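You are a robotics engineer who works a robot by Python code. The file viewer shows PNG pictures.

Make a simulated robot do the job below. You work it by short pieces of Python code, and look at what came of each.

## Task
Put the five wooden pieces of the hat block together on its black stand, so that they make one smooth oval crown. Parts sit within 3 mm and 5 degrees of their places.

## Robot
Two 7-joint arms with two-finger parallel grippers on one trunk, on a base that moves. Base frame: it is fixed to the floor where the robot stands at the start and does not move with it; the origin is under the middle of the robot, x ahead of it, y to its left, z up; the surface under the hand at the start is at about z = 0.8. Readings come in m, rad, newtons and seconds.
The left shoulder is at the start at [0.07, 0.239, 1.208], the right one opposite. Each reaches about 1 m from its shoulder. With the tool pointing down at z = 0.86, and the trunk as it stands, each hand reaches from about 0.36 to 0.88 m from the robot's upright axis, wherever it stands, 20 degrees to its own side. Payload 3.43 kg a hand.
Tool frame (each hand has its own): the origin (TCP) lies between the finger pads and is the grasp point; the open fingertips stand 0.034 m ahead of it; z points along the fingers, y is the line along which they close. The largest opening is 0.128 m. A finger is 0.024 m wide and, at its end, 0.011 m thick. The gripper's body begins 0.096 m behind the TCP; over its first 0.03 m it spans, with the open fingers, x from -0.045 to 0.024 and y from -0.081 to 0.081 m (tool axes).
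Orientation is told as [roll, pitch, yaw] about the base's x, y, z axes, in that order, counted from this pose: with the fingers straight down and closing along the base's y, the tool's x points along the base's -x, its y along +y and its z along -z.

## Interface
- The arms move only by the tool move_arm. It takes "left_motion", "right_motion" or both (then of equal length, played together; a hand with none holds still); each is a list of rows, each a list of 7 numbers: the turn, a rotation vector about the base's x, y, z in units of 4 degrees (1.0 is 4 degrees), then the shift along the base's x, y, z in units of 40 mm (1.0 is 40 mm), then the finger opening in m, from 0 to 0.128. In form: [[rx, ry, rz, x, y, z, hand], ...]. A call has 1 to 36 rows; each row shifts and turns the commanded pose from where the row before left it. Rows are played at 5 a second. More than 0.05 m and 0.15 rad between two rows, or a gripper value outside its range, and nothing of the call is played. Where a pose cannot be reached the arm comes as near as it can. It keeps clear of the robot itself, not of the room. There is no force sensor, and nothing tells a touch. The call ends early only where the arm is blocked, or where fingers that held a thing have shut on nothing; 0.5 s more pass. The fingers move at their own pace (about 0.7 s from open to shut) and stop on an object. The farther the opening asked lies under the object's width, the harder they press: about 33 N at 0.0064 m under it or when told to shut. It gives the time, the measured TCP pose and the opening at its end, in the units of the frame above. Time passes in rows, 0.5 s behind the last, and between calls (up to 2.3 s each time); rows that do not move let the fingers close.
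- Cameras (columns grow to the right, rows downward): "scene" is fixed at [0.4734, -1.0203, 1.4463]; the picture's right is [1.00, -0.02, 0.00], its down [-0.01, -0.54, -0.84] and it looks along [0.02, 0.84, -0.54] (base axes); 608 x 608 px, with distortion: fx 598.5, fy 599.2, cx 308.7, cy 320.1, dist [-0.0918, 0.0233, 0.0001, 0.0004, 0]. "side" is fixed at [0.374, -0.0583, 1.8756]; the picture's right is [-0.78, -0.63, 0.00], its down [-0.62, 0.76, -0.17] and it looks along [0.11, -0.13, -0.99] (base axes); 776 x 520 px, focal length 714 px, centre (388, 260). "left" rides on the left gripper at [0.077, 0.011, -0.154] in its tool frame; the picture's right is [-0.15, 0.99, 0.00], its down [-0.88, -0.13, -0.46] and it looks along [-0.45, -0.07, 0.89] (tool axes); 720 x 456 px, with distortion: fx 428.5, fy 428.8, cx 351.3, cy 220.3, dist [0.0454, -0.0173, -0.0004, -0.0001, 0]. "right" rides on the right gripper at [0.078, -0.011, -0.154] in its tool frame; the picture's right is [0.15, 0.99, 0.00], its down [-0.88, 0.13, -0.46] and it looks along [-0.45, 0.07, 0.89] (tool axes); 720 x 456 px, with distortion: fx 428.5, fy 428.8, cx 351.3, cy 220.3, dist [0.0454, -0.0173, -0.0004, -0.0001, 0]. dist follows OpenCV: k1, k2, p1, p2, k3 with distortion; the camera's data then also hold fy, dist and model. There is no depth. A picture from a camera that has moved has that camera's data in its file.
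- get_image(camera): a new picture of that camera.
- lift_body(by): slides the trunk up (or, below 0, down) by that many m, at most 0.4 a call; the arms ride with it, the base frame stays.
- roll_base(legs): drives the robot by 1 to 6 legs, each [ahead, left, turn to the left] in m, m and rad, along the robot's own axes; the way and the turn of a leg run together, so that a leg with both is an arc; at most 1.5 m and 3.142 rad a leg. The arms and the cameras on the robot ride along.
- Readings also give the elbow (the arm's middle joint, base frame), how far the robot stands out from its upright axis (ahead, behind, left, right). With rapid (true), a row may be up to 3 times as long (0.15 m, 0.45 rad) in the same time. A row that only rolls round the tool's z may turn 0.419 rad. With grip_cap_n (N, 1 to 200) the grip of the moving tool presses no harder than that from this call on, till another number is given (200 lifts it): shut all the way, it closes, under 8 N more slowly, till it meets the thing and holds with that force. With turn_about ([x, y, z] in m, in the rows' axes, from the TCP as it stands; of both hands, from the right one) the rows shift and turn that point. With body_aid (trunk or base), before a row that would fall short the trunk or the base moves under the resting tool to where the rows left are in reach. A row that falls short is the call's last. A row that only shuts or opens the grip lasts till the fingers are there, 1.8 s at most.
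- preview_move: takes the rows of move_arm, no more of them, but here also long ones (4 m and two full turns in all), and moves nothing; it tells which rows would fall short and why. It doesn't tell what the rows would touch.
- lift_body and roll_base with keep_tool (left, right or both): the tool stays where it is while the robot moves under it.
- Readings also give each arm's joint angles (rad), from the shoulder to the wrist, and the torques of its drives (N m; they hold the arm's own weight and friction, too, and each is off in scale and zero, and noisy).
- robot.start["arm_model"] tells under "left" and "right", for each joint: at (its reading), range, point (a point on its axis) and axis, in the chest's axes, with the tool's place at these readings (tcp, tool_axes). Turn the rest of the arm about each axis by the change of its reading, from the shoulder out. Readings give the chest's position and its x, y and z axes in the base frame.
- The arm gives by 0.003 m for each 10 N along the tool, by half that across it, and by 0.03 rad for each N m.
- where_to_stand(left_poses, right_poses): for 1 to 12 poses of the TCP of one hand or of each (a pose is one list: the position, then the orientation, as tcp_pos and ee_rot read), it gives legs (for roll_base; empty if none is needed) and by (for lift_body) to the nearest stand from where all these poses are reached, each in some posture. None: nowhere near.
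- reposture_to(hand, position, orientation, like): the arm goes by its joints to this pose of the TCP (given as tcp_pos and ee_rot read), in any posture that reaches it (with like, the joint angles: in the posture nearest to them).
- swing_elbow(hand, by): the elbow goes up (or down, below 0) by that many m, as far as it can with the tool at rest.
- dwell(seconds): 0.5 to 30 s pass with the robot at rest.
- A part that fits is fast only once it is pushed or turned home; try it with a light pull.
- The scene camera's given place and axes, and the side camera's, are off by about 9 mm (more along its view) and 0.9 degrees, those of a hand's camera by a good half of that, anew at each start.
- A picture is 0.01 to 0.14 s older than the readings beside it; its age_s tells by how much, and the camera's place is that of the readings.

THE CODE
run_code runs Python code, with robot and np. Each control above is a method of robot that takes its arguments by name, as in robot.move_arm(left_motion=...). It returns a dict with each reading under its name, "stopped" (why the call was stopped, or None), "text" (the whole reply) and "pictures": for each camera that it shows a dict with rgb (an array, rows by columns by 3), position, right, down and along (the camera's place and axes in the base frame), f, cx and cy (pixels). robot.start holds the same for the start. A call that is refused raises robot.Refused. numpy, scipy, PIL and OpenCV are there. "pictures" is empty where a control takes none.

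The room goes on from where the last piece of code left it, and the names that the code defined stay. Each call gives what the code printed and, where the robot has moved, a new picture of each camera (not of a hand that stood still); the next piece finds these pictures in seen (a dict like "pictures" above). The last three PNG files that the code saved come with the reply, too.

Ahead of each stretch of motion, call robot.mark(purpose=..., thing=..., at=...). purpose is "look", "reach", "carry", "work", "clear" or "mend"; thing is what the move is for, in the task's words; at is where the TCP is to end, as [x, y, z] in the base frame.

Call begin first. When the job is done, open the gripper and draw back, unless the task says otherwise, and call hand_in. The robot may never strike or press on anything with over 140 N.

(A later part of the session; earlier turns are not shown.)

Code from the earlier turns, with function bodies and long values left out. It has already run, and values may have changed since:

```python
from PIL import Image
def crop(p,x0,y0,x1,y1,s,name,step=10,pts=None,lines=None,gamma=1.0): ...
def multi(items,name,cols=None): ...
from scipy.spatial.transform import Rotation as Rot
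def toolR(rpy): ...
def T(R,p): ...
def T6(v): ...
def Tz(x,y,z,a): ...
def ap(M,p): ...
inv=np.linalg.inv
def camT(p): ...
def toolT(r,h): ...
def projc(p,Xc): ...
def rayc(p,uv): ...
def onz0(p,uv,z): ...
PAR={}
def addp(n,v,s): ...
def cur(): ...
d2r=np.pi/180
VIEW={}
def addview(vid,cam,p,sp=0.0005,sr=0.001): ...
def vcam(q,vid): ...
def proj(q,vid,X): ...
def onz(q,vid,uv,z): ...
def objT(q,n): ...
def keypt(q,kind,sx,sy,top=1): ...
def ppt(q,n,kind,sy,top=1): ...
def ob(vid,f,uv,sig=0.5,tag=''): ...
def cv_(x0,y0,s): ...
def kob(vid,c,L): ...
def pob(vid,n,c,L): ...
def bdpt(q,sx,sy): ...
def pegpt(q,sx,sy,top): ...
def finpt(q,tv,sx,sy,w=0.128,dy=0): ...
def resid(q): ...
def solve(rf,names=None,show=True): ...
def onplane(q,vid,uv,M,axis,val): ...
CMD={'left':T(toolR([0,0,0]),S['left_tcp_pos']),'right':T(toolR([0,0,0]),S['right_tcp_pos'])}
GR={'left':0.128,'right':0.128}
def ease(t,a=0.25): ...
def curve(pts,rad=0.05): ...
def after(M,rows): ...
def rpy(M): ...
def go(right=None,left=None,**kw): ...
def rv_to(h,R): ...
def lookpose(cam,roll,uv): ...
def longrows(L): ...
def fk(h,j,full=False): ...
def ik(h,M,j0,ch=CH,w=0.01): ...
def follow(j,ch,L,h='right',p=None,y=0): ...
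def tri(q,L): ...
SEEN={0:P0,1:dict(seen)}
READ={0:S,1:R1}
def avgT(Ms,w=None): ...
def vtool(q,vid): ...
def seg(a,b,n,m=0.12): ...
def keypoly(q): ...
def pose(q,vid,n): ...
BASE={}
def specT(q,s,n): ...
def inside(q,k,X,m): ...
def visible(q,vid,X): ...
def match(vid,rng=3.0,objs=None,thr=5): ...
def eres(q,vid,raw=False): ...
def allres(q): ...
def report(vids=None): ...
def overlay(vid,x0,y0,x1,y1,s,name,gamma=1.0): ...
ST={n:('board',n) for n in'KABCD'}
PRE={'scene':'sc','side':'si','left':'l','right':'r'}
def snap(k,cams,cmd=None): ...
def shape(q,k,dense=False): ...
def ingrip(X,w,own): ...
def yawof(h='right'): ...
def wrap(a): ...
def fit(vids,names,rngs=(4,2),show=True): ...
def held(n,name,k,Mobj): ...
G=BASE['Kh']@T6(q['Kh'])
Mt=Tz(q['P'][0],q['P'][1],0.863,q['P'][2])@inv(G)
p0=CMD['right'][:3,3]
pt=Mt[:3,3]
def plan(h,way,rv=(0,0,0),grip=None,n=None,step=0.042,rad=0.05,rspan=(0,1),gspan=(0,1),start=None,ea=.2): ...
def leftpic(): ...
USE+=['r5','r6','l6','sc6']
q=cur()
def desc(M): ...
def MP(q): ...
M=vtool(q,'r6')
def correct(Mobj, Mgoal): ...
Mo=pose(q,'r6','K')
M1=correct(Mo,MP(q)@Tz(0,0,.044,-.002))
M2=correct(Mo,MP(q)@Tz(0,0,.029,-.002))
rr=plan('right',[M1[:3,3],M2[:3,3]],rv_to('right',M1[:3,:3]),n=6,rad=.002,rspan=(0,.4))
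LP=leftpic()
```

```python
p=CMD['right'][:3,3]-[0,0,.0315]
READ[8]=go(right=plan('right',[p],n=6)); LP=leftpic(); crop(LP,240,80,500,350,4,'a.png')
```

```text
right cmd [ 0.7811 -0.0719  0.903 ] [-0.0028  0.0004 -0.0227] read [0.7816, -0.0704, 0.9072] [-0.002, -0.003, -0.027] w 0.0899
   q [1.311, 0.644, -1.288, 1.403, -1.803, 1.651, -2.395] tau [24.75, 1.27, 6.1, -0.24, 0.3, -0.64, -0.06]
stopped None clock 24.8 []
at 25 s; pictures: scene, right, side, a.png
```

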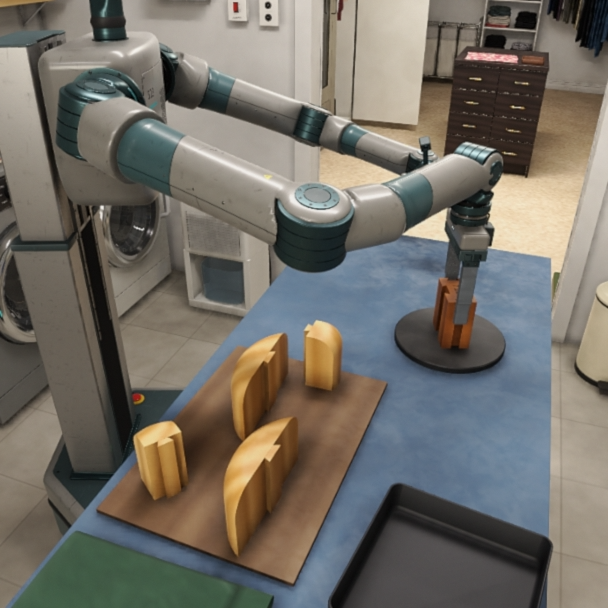

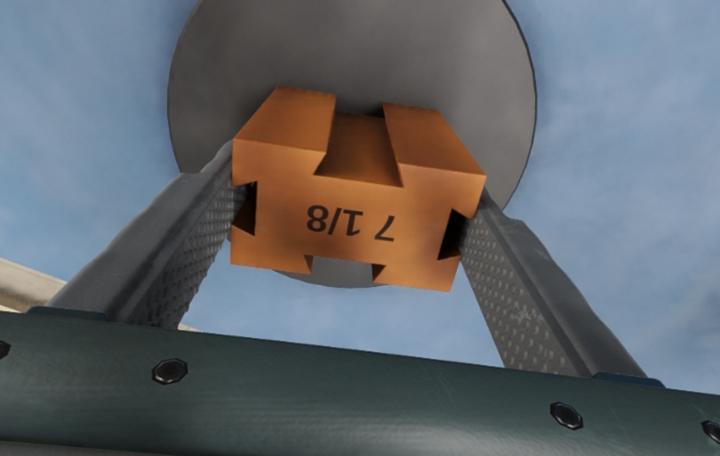

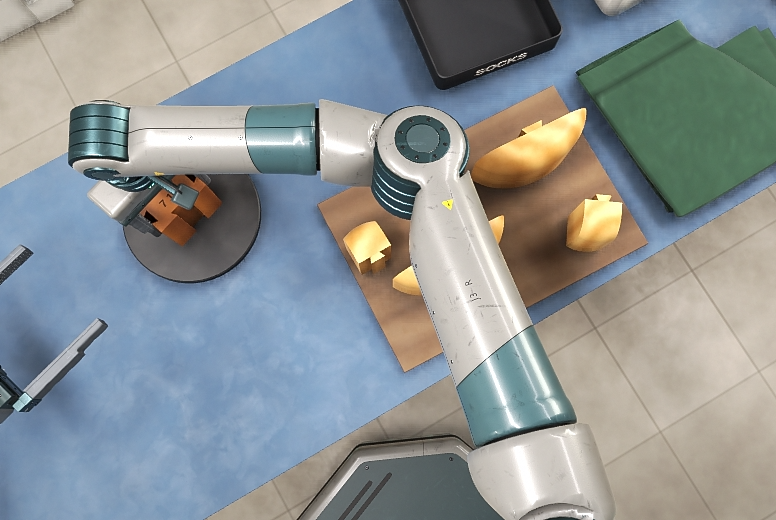

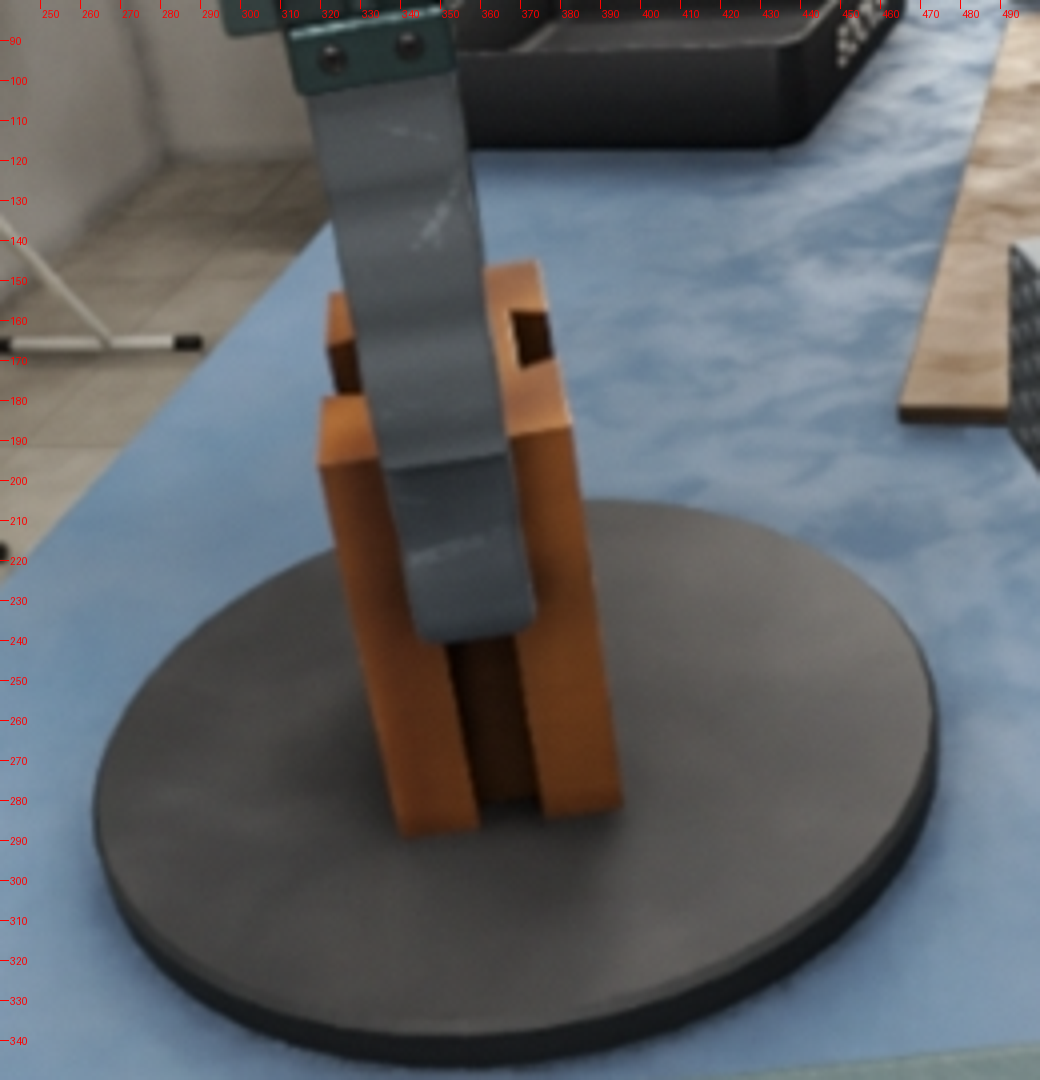

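```python
SEEN[8]=dict(seen); SEEN[8]['left']=LP
held('K','Kh8',8,CMD['right']@G); snap(8,['right','scene','left'])
fit(['r8','sc8','l8'],['Kh8','v_r8','v_l8'],(4,2),show=False)
q=cur(); Mk=inv(MP(q))@pose(q,'r8','K'); print('key on peg',desc(Mk))
if abs(Mk[2,3])<.0012:
    Mk=pose(q,'r8','K'); addp('Ks',[Mk[0,3],Mk[1,3],np.arctan2(Mk[1,0],Mk[0,0])],[.003,.003,.05]); ST['K']=('stand','Ks')
    p0=CMD['right'][:3,3]; g=ap(objT(q,'C'),[-.022,0,0]); g[2]=.958
    robot.mark(purpose='clear',thing='centre piece of the hat block',at=[p0[0],p0[1],.96])
    go(right=np.vstack([[0,0,0,0,0,.07,.092],[0,0,0,0,0,0,.108],[0,0,0,0,0,.1,.11],[0,0,0,0,0,.35,.11],[0,0,0,0,0,.5,.11],[0,0,0,0,0,.4,.11]]))
    p0=CMD['right'][:3,3]
    robot.mark(purpose='reach',thing='first end piece of the hat block',at=[g[0],g[1],.893])
    READ[9]=go(right=plan('right',[p0+[-.03,-.015,.025],g+[.03,.015,.025],g],rv_to('right',toolR([0,0,q['C'][2]-np.pi])),grip=.085,gspan=(.3,.8)))
```

```text
rms 0.4765742666862928
rms 0.3582653142210473
r8 {'K': (153, 0.1), 'P': (19, 0.3)}
sc8 {'K': (60, 0.11), 'A': (72, 0.1), 'B': (73, 0.1), 'C': (31, 0.13), 'D': (80, 0.07), 'P': (48, 0.29), 'bd': (72, 0.08)}
l8 {'K': (72, 0.13), 'A': (34, 0.09), 'B': (51, 0.08), 'C': (24, 0.1), 'D': (8, 0.28), 'P': (44, 0.15), 'bd': (51, 0.36)}
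key on peg [ 0.18 -0.48  0.02] mm  rpy [-0.07  0.05 -0.22] deg
right cmd [ 0.7811 -0.0719  0.9598] [-0.0028  0.0004 -0.0227] read [0.7823, -0.0714, 0.96] [0.0, -0.003, -0.027] w 0.1108
   q [1.381, 0.654, -1.267, 1.426, -1.756, 1.726, -2.379] tau [29.27, 2.29, 7.72, -0.59, 0.11, 0.17, -0.06]
stopped None clock 26.5 []
right cmd [ 0.531  -0.1963  0.958 ] [ 0.      0.     -0.3523] read [0.5326, -0.1946, 0.9598] [0.0, -0.006, -0.351] w 0.0859
   q [1.201, 1.286, -1.171, 2.217, -1.634, 1.663, -1.881] tau [14.75, 7.63, 7.23, -1.23, 0.12, 0.18, -0.03]
stopped None clock 28.8 []
at 29 s; pictures: scene, right, side
```

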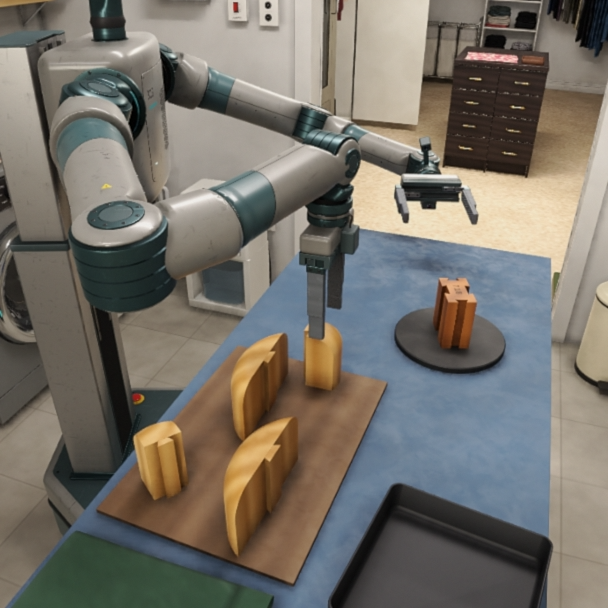

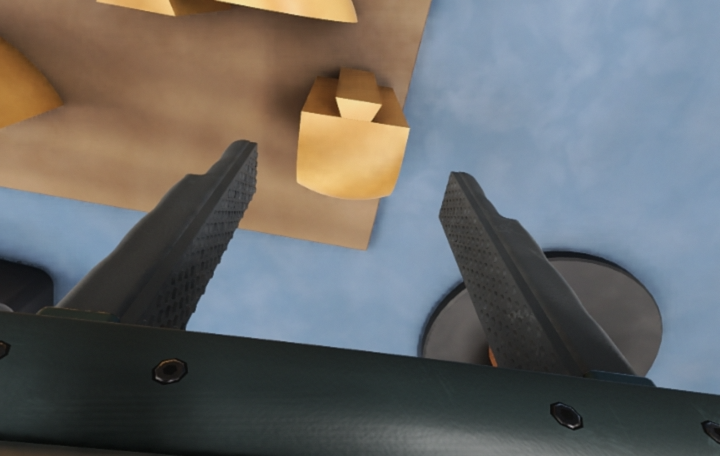

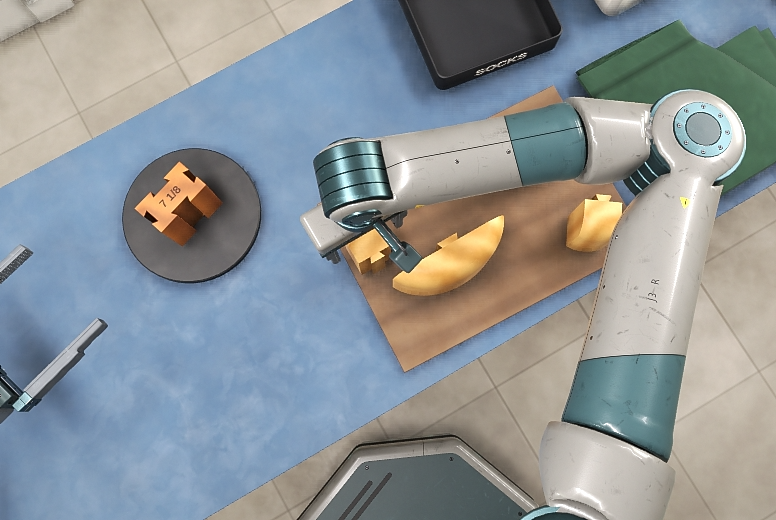

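```python
SEEN[9]=dict(seen); snap(9,['right','scene','side'])
fit(['r9','sc9','si9'],['Ks','v_r9'],(5,2))
q=cur(); M=vtool(q,'r9'); print(M[:3,3],rpy(M))
if len(VIEW['r9']['m'].get('C',[]))>40:
    g[2]=.894
    rr=np.vstack([plan('right',[g],grip=.07,n=6,gspan=(.4,1)),[0,0,0,0,0,0,.061],[0,0,0,0,0,0,.036]])
    READ[10]=go(right=rr)
```

```text
rms 0.5798849284723386
Ks [ 0.7821 -0.0706  1.5434] +- [0.0001 0.0001 0.0021]
v_r9 [-0.0005  0.      0.0006 -0.0001 -0.0001 -0.0001] +- [0.     0.0001 0.0002 0.0005 0.0005 0.0003]
rms 0.3751293439133339
r9 {'A': (15, 0.11), 'B': (24, 0.12), 'C': (85, 0.12), 'P': (18, 0.13), 'bd': (23, 0.11)}
sc9 {'K': (90, 0.09), 'A': (76, 0.09), 'B': (74, 0.1), 'C': (17, 0.18), 'D': (77, 0.07), 'P': (48, 0.29), 'bd': (64, 0.08)}
si9 {'K': (134, 0.07), 'A': (11, 0.92), 'B': (46, 0.05), 'D': (51, 0.13), 'P': (47, 0.18), 'bd': (60, 0.19)}
[ 0.5333 -0.1954  0.959 ] [ 0.0005 -0.0049 -0.3523]
right cmd [ 0.531  -0.1963  0.894 ] [ 0.      0.     -0.3523] read [0.5323, -0.1959, 0.8942] [0.003, -0.001, -0.352] w 0.0511
   q [1.079, 1.281, -1.225, 2.192, -1.759, 1.539, -1.901] tau [14.41, 9.18, 7.04, -0.5, -0.1, 0.36, 0.03]
stopped None clock 31.2 []
at 31 s; pictures: scene, right, side
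```

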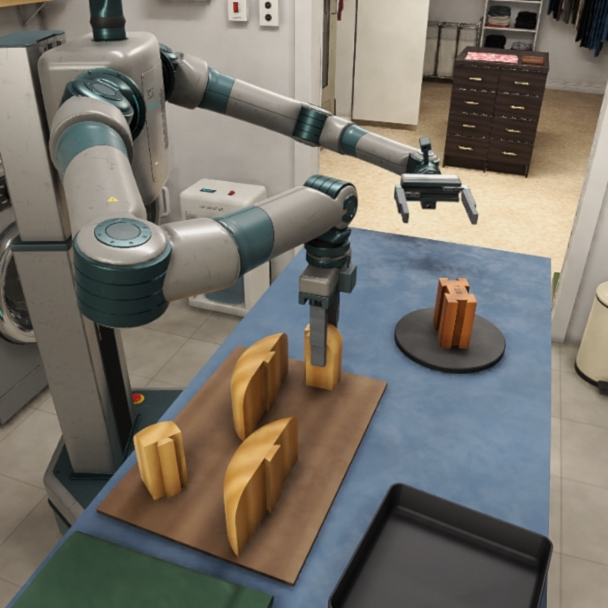

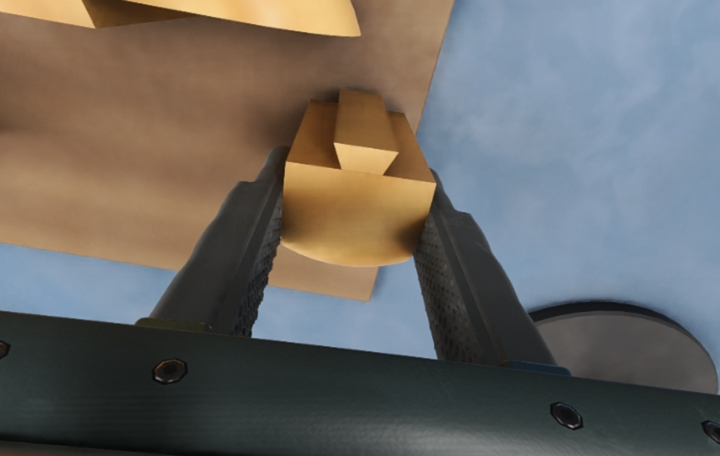

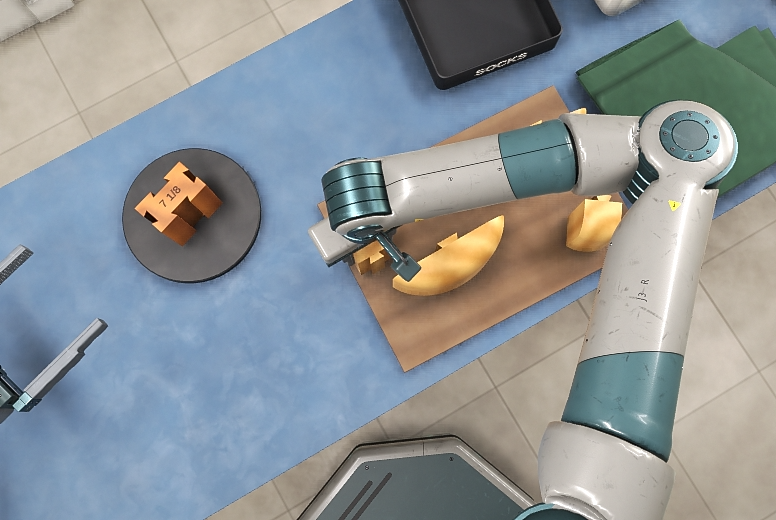

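```python
SEEN[10]=dict(seen); held('C','Ch',10,objT(q,'C')); snap(10,['right','scene'])
fit(['r10','sc10'],['Ch','v_r10'],(5,3,2))
q=cur(); G=BASE['Ch']@T6(q['Ch']); print(G)
def slot(q,which,z,gap=.0005):
    K=specT(q,ST['K'],'K'); hl,hw=q['key'][:2]
    a={'-x':0,'+x':np.pi,'+y':-np.pi/2,'-y':np.pi/2}[which]
    return K@Tz(0,0,z,a)@Tz(-(hl if 'x' in which else hw)-gap,0,0,0)
Mt=slot(q,'-x',.106)@inv(G); pt=Mt[:3,3]; p0=CMD['right'][:3,3]; print(pt,rpy(Mt))
rr=plan('right',[p0+[0,0,.06],[pt[0]-.09,pt[1]-.025,pt[2]+.025],pt+[0,0,.022],pt],rv_to('right',Mt[:3,:3]),rad=[.04,.05,.02],rspan=(.15,.9),step=.033,ea=.3)
rr=np.vstack([rr,[0,0,0,0,0,0,GR['right']]])
robot.mark(purpose='carry',thing='first end piece of the hat block',at=(pt-[0,0,.106]).tolist())
READ[11]=go(right=rr); LP=leftpic(); crop(LP,240,0,500,350,3,'a.png')
```

```text
rms 0.6070059286334039
rms 0.3509484620377919
Ch [ 0.0012  0.0002  0.0006  0.0037 -0.0014  0.0009] +- [0.0001 0.0001 0.0002 0.0011 0.0013 0.0019]
v_r10 [-0.0001  0.0002  0.0004 -0.0002 -0.0003 -0.0005] +- [0.     0.0001 0.0001 0.0007 0.0005 0.0005]
rms 0.3454629326187341
r10 {'B': (36, 0.11), 'C': (88, 0.09), 'P': (11, 0.26), 'bd': (18, 0.09)}
sc10 {'K': (90, 0.1), 'A': (78, 0.09), 'B': (75, 0.09), 'C': (21, 0.1), 'D': (79, 0.08), 'P': (48, 0.29), 'bd': (64, 0.09)}
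[[ 1.     -0.0009 -0.0014  0.0232]
 [-0.0009 -1.      0.0037 -0.0002]
 [-0.0014 -0.0037 -1.      0.0856]
 [ 0.      0.      0.      1.    ]]
[ 0.7802 -0.1389  1.0056] [ 0.0037 -0.0014 -1.5992]
right cmd [ 0.7802 -0.1389  1.0056] [ 0.0037 -0.0014 -1.5992] read [0.781, -0.1388, 1.0043] [0.003, -0.007, -1.596] w 0.0511
   q [1.466, 0.745, -1.278, 1.389, -1.7, 1.772, -0.925] tau [28.69, 1.46, 8.28, -1.2, -0.04, 0.03, -0.07]
stopped None clock 34.9 []
at 35 s; pictures: scene, right, side, a.png
```

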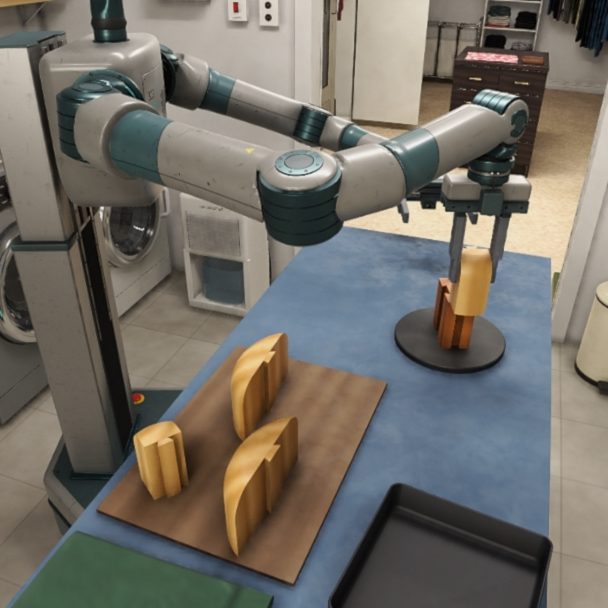

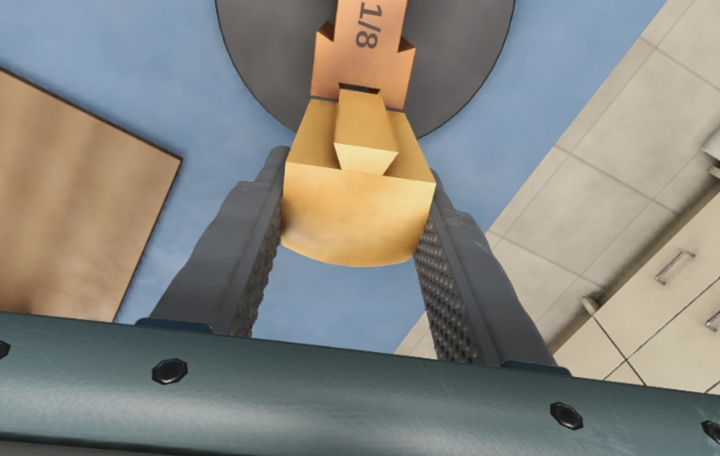

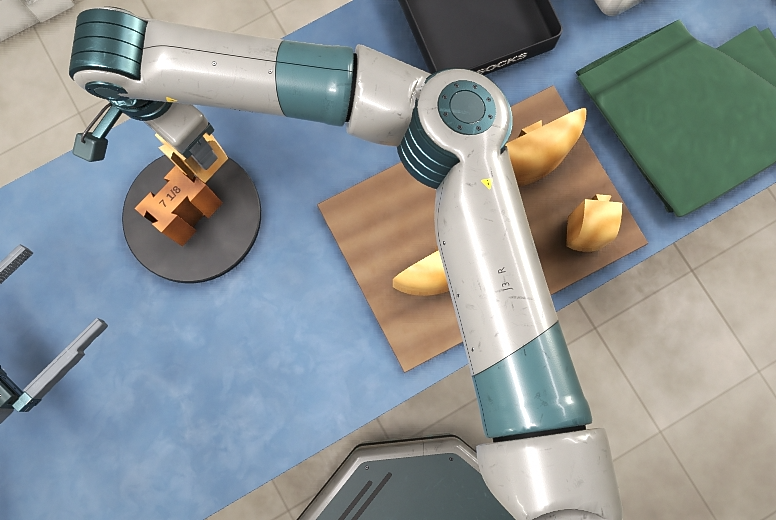

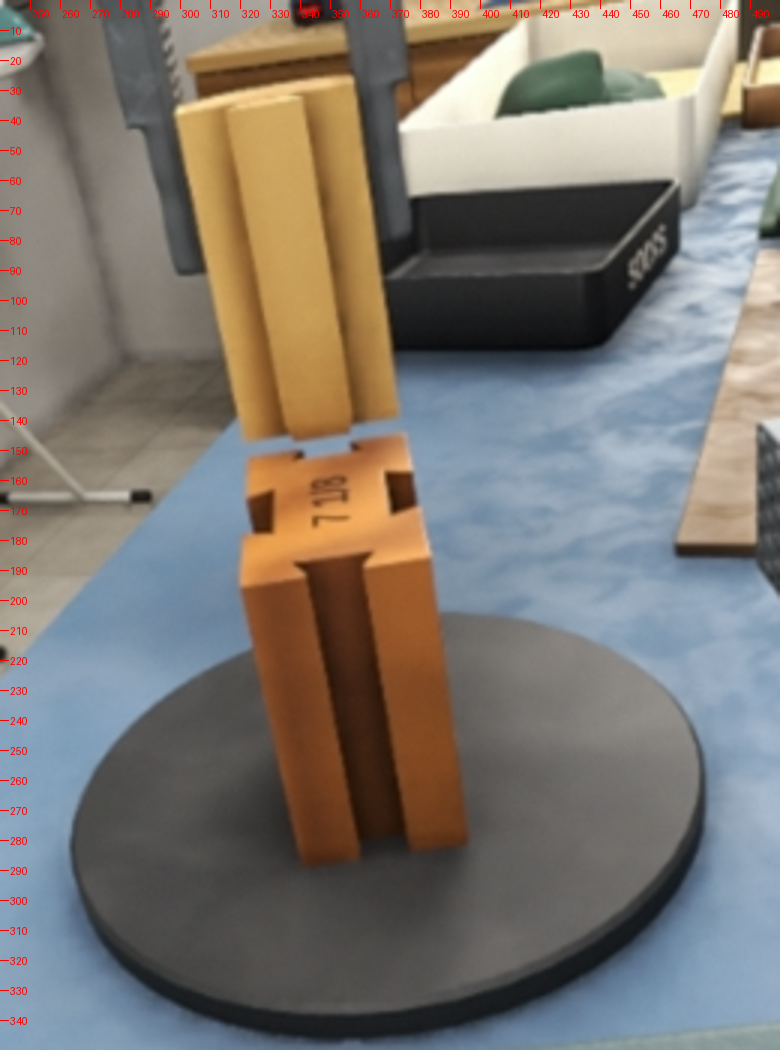

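```python
def measure(k,n,which,G,gap=.0005,extra=['Ks'],cams=['right','scene','left']):
    SEEN[k]=dict(seen); SEEN[k]['left']=LP
    nm='%sh%d'%(n,k); held(n,nm,k,CMD['right']@G); snap(k,cams)
    fit([PRE[c]+str(k) for c in cams],[nm,'v_r%d'%k,'v_l%d'%k]+extra,(5,3,2),show=False)
    q=cur(); Mo=pose(q,'r%d'%k,n)
    print('slip',q[nm]); print('key',desc(inv(MP(q))@pose(q,'r%d'%k,'K')))
    print('in slot',desc(inv(slot(q,which,0,0))@Mo)); M=vtool(q,'r%d'%k); print('tool',M[:3,3],rpy(M))
    return q,Mo,BASE[nm]@T6(q[nm])
q,Mo,G=measure(11,'C','-x',G)
overlay('r11',270,10,450,200,6,'a.png'); overlay('l11',290,20,410,210,6,'b.png')
```

```text
rms 0.6011330232409829
rms 0.3740992936498605
rms 0.35369779380764604
r11 {'K': (63, 0.14), 'A': (3, 0.89), 'C': (88, 0.1), 'P': (21, 0.12), 'bd': (28, 0.03)}
sc11 {'K': (52, 0.1), 'A': (78, 0.11), 'B': (75, 0.1), 'C': (19, 0.16), 'D': (80, 0.07), 'P': (47, 0.3), 'bd': (86, 0.09)}
l11 {'K': (118, 0.1), 'A': (44, 0.09), 'B': (60, 0.1), 'C': (67, 0.09), 'D': (8, 0.28), 'P': (44, 0.26), 'bd': (51, 0.27)}
slip [ 0.     -0.0001 -0.0001 -0.0007 -0.0008 -0.0009]
key [ 0.23 -0.38  0.  ] mm  rpy [ 0.    0.   -0.22] deg
in slot [ -0.71  -0.64 105.05] mm  rpy [0.   0.22 0.01] deg
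tool [ 0.7808 -0.139   1.0049] [ 0.003  -0.0062 -1.5976]
at 35 s; pictures: a.png, b.png
```

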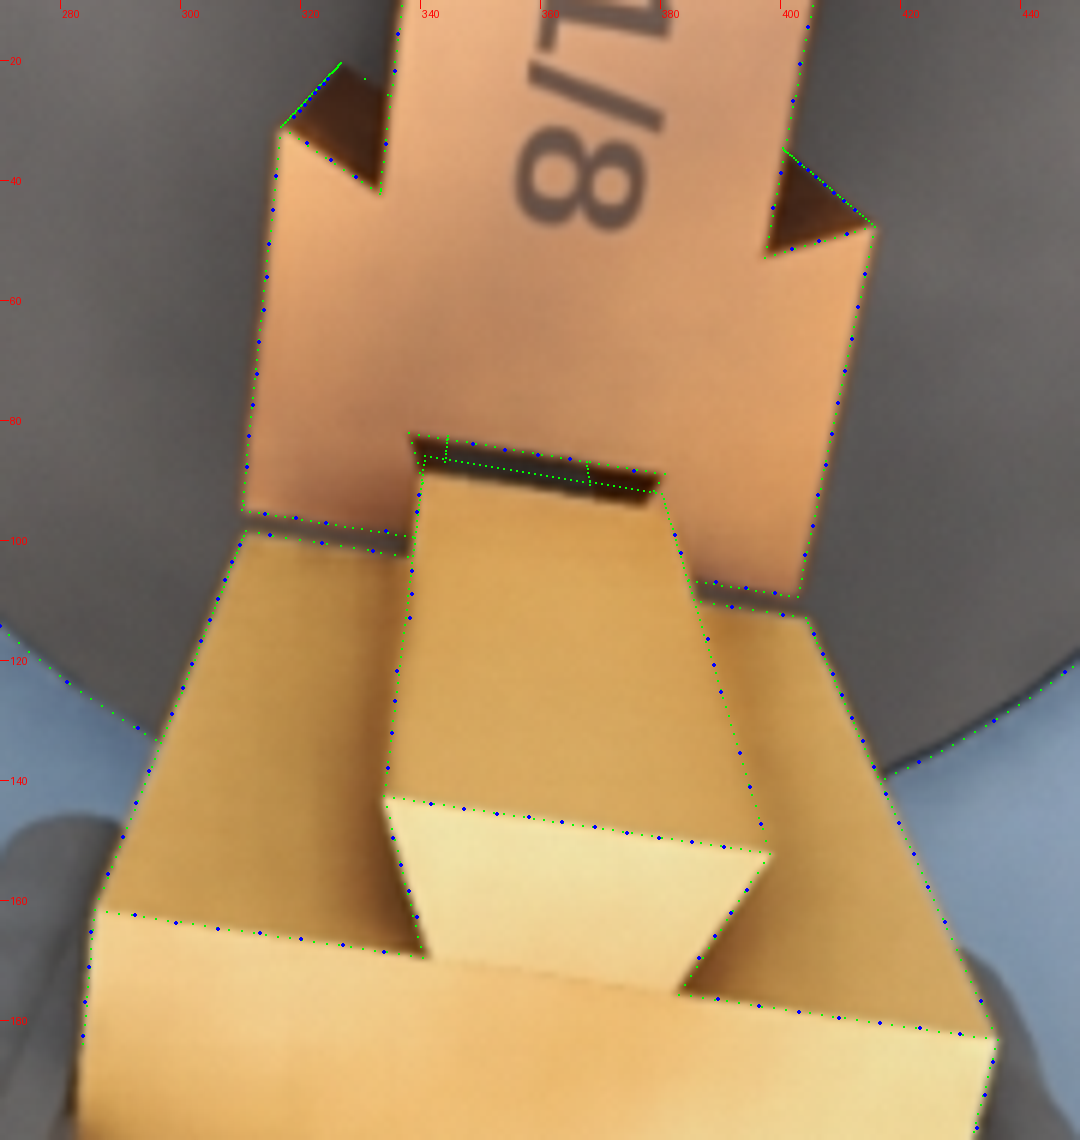

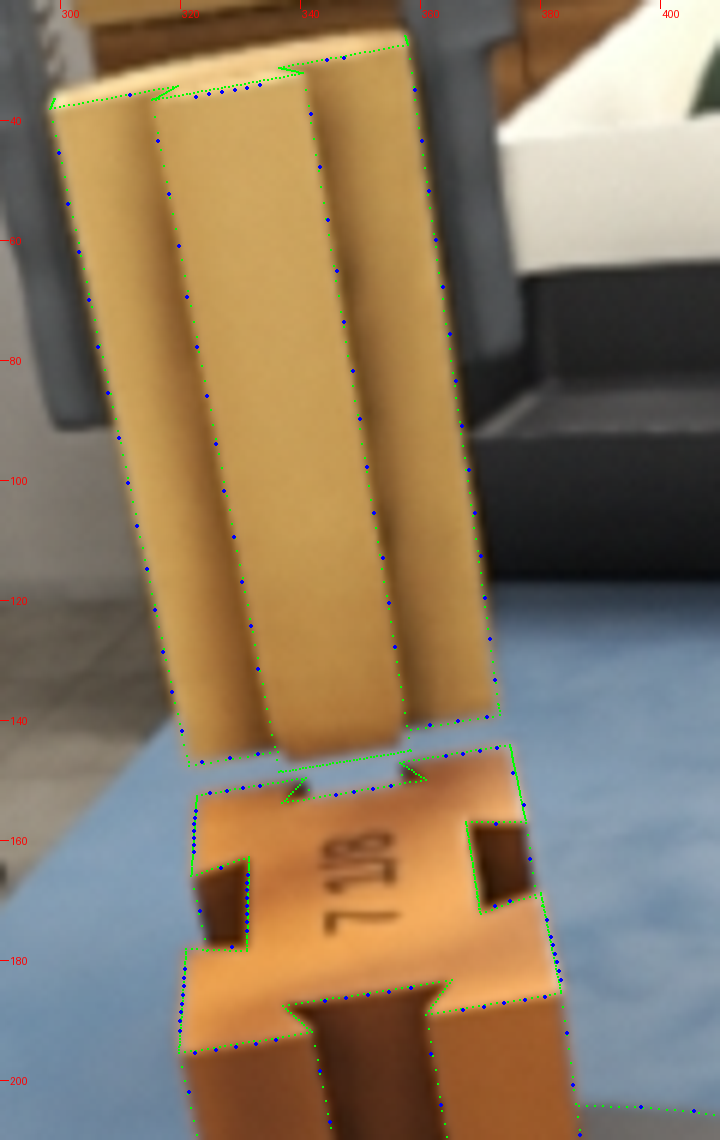

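```python
def enter(q,Mo,which,gap=.0008,z=.091):
    M1=correct(Mo,slot(q,which,.103,gap)); M2=correct(Mo,slot(q,which,z,gap))
    a=plan('right',[M1[:3,3]],rv_to('right',M1[:3,:3]),n=2)
    b=plan('right',[M2[:3,3]],n=4,start=M1,ea=.05)
    return go(right=np.vstack([a,b]))
r=enter(q,Mo,'-x'); dz=r['right_tcp_pos'][2]-CMD['right'][2,3]; print(dz)
if dz<.002 and r['right_joint torques'][0]>26:
    r=go(right=plan('right',[CMD['right'][:3,3]+[0,.0003,-.0925]],n=12))
READ[12]=r; LP=leftpic(); crop(LP,240,0,500,350,3,'a.png')
```

```text
right cmd [ 0.7795 -0.1393  0.9915] [ 0.0037  0.0024 -1.5993] read [0.7797, -0.1373, 0.9924] [0.004, -0.007, -1.597] w 0.0511
   q [1.447, 0.747, -1.283, 1.395, -1.709, 1.752, -0.923] tau [28.44, 1.52, 8.13, -0.86, -0.04, 0.01, -0.08]
stopped None clock 36.4 []
0.0009290926757546947
right cmd [ 0.7795 -0.139   0.899 ] [ 0.0037  0.0024 -1.5993] read [0.7816, -0.1386, 0.9001] [0.004, -0.007, -1.597] w 0.0511
   q [1.319, 0.745, -1.316, 1.379, -1.777, 1.613, -0.937] tau [27.2, 3.65, 7.63, 0.02, 0.1, -0.04, 0.0]
stopped None clock 39.1 []
at 39 s; pictures: scene, right, side, a.png
```

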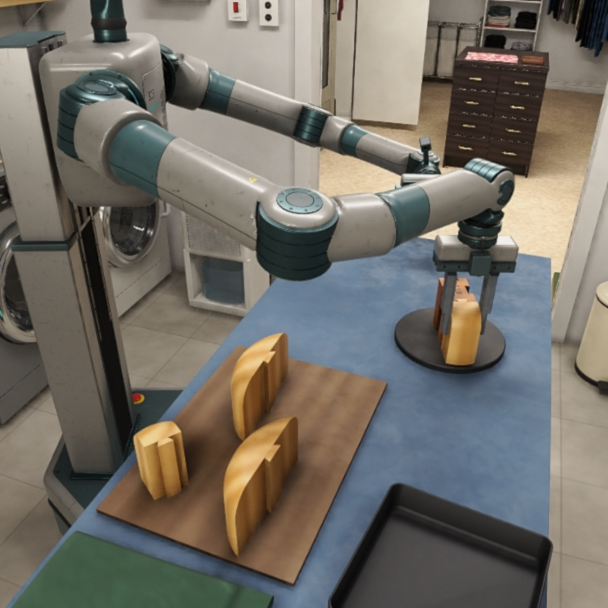

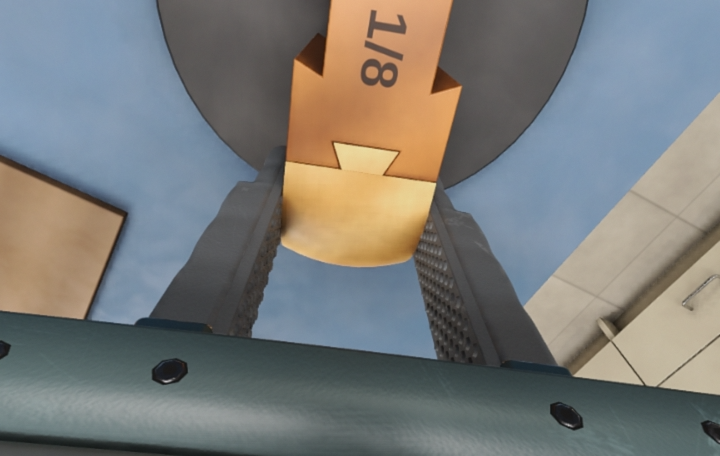

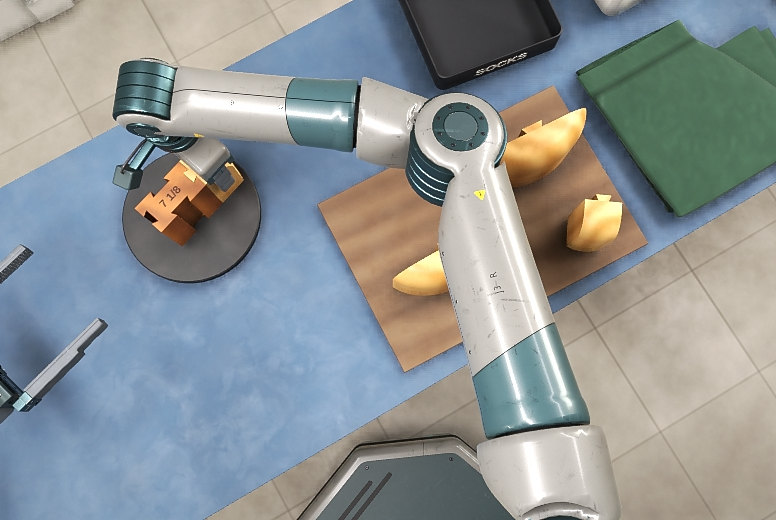

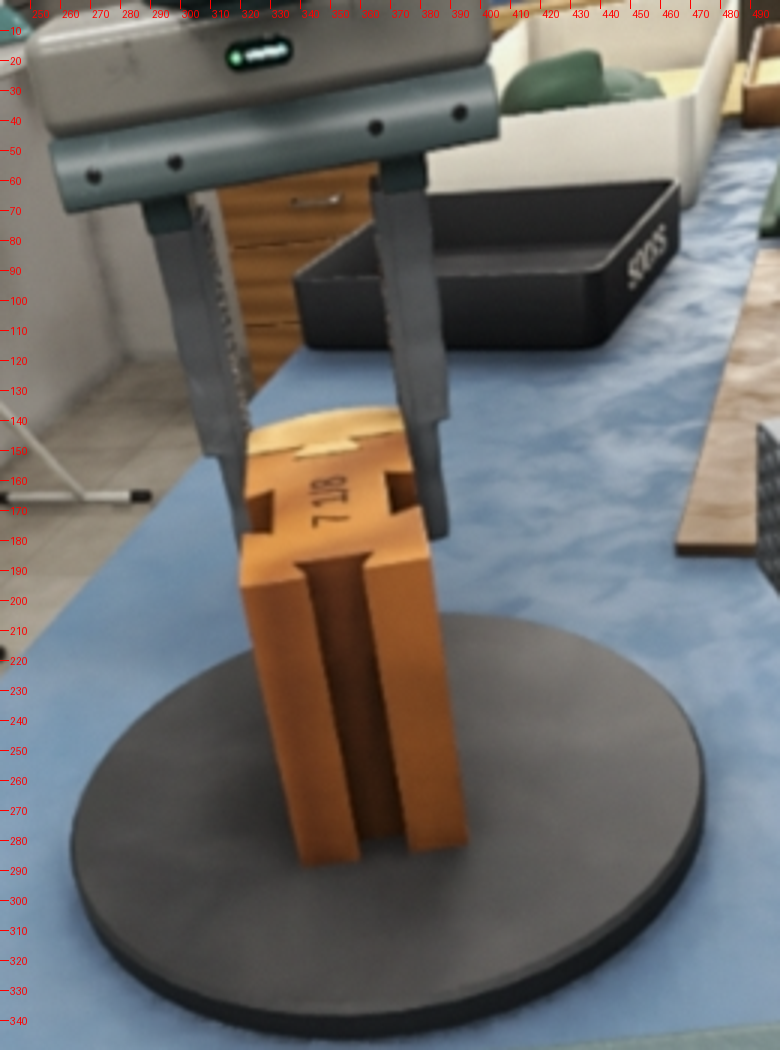

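```python
q,Mo,G=measure(12,'C','-x',G)
def seat(n,Mo): addp(n+'s',[Mo[0,3],Mo[1,3],np.arctan2(Mo[1,0],Mo[0,0])],[.003,.003,.05]); ST[n]=('stand',n+'s')
def turn_to(R,approx):
    # rotation vector to R, going round by about `approx` rad about z
    y=rpy(T(R,[0,0,0]))[2]-yawof(); return np.array([0,0,approx+wrap(y-approx)])
def add_tilt(rr,R):
    # spread the small leftover tilt over the last rows
    for _ in range(6):
        e=Rot.from_matrix(R@after(CMD['right'],rr)[:3,:3].T).as_rotvec(); rr[-5:,:3]+=e/5/(4*d2r)
    return rr
if abs((inv(slot(q,'-x',0,0))@Mo)[2,3])<.0012:
    seat('C',Mo)
    p0=CMD['right'][:3,3]; g=ap(objT(q,'D'),[-.022,0,0]); g[2]=.958; Rg=toolR([0,0,q['D'][2]-np.pi])
    robot.mark(purpose='clear',thing='first end piece of the hat block',at=[p0[0],p0[1],.96])
    go(right=np.vstack([[0,0,0,0,0,0,.072],[0,0,0,0,0,.15,.076],[0,0,0,0,0,.45,.08],[0,0,0,0,0,.55,.08],[0,0,0,0,0,.4,.08]]))
    p0=CMD['right'][:3,3]
    rr=add_tilt(plan('right',[p0+[-.03,-.018,.025],g+[.03,.018,.025],g],turn_to(Rg,-2.5),grip=.085,gspan=(.3,.8)),Rg)
    pv=robot.preview_move(right_motion=rr.tolist())['text']; print(len(rr),pv)
    if 'every row' in pv:
        robot.mark(purpose='reach',thing='second end piece of the hat block',at=[g[0],g[1],.894])
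        READ[13]=go(right=rr)
```

```text
rms 0.6257919388595203
rms 0.4052581495006235
rms 0.38506103412819914
r12 {'K': (54, 0.12), 'C': (9, 0.06), 'P': (16, 0.17), 'bd': (13, 0.09)}
sc12 {'K': (15, 0.12), 'A': (77, 0.1), 'B': (78, 0.1), 'C': (33, 0.08), 'D': (80, 0.06), 'P': (40, 0.28), 'bd': (89, 0.09)}
l12 {'K': (107, 0.11), 'A': (44, 0.09), 'B': (63, 0.11), 'C': (4, 0.09), 'D': (8, 0.17), 'P': (45, 0.28), 'bd': (50, 0.26)}
slip [-0.0015  0.      0.0003  0.0002  0.0015 -0.0083]
key [ 0.21 -0.4   0.  ] mm  rpy [ 0.    0.   -0.22] deg
in slot [-1.88  0.06  1.97] mm  rpy [-0.02  0.27 -0.46] deg
tool [ 0.7801 -0.1387  0.9015] [ 0.0035 -0.0055 -1.5974]
at 39 s; pictures: none, as the robot has not moved
```

```python
PAR['Ch12'][0][:]=0; PAR['v_r12'][0][:]=0
fit(['r12','sc12','l12'],['v_r12','v_l12','Ks'],(3,2),show=False)
q=cur(); Mo=pose(q,'r12','C'); print(desc(inv(slot(q,'-x',0,0))@Mo))
overlay('r12',270,30,480,210,6,'a.png'); overlay('l12',300,120,400,210,10,'b.png')
```

```text
rms 0.42071245473602437
rms 0.39367032850937544
r12 {'K': (55, 0.15), 'C': (9, 0.07), 'P': (16, 0.15), 'bd': (14, 0.11)}
sc12 {'K': (15, 0.09), 'A': (77, 0.1), 'B': (78, 0.1), 'C': (33, 0.16), 'D': (80, 0.06), 'P': (40, 0.28), 'bd': (89, 0.09)}
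l12 {'K': (109, 0.12), 'A': (44, 0.09), 'B': (63, 0.1), 'C': (2, 0.08), 'D': (8, 0.17), 'P': (44, 0.27), 'bd': (51, 0.24)}
[-0.34  0.04  1.56] mm  rpy [-0.03  0.18  0.01] deg
at 39 s; pictures: a.png, b.png
```

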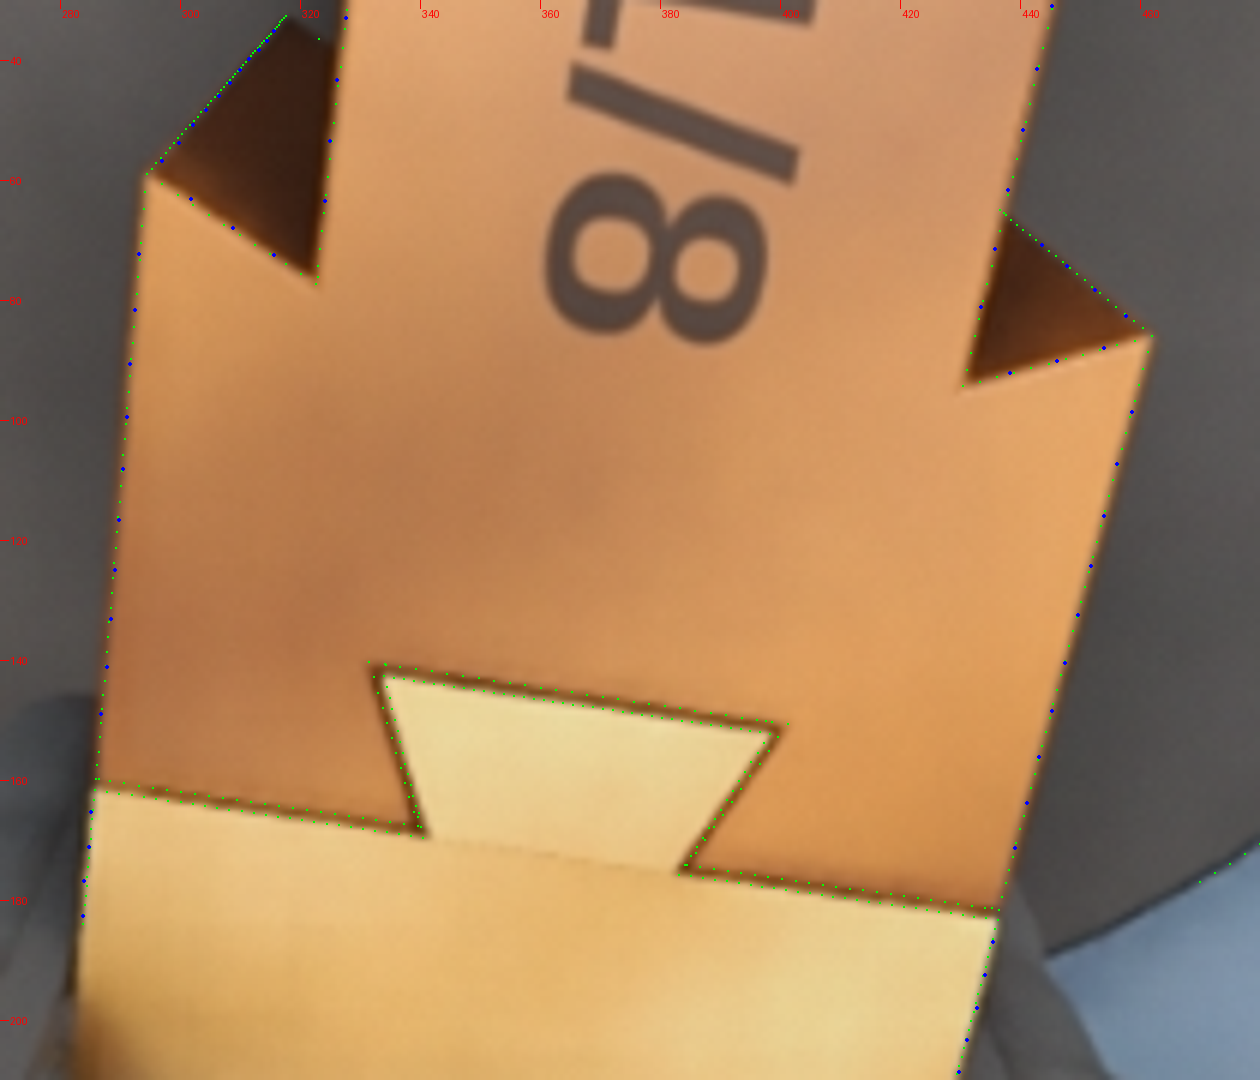

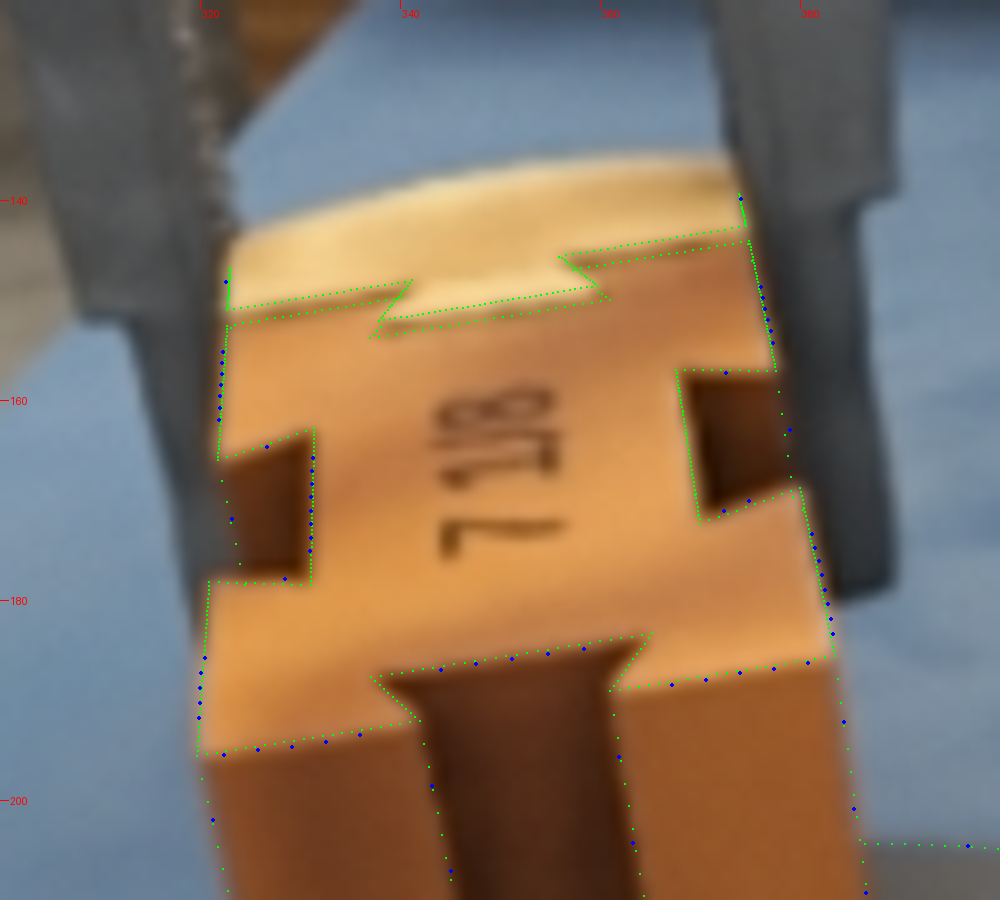

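```python
seat('C',Mo)
go(right=[[0,0,0,0,0,-.08,GR['right']]])
p0=CMD['right'][:3,3]; g=ap(objT(q,'D'),[-.022,0,0]); g[2]=.958; Rg=toolR([0,0,q['D'][2]-np.pi])
robot.mark(purpose='clear',thing='first end piece of the hat block',at=[p0[0],p0[1],.96])
go(right=np.vstack([[0,0,0,0,0,0,.072],[0,0,0,0,0,.15,.076],[0,0,0,0,0,.45,.08],[0,0,0,0,0,.6,.08],[0,0,0,0,0,.4,.08]]))
p0=CMD['right'][:3,3]
rr=add_tilt(plan('right',[p0+[-.03,-.018,.025],g+[.03,.018,.025],g],turn_to(Rg,-2.5),grip=.085,gspan=(.3,.8)),Rg)
pv=robot.preview_move(right_motion=rr.tolist())['text']; print(len(rr),pv)
if 'every row' in pv:
    robot.mark(purpose='reach',thing='second end piece of the hat block',at=[g[0],g[1],.894])
    READ[13]=go(right=rr)
LP=leftpic(); crop(LP,280,110,440,300,5,'a.png')
```

```text
right cmd [ 0.7795 -0.139   0.8958] [ 0.0037  0.0024 -1.5993] read [0.7816, -0.1387, 0.9001] [0.004, -0.007, -1.597] w 0.0511
   q [1.319, 0.744, -1.316, 1.377, -1.777, 1.613, -0.941] tau [24.33, 1.9, 6.43, -0.49, 0.16, -0.26, -0.04]
stopped None clock 39.4 []
right cmd [ 0.7795 -0.139   0.9598] [ 0.0037  0.0024 -1.5993] read [0.7817, -0.139, 0.959] [0.0, -0.003, -1.595] w 0.08
   q [1.398, 0.749, -1.292, 1.391, -1.731, 1.703, -0.932] tau [28.52, 3.2, 7.7, -0.38, 0.11, 0.19, 0.02]
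stopped None clock 41.2 []
20 every row is in reach
right cmd [ 0.2994 -0.4307  0.958 ] [-0.      0.      2.1617] read [0.301, -0.4312, 0.9591] [-0.002, -0.01, 2.159] w 0.0859
   q [1.21, 2.114, -1.443, 2.169, -1.513, 1.316, 1.044] tau [-2.61, 9.66, 7.12, -3.01, -0.08, 0.04, -0.07]
stopped None clock 45.7 []
at 46 s; pictures: scene, right, side, a.png
```

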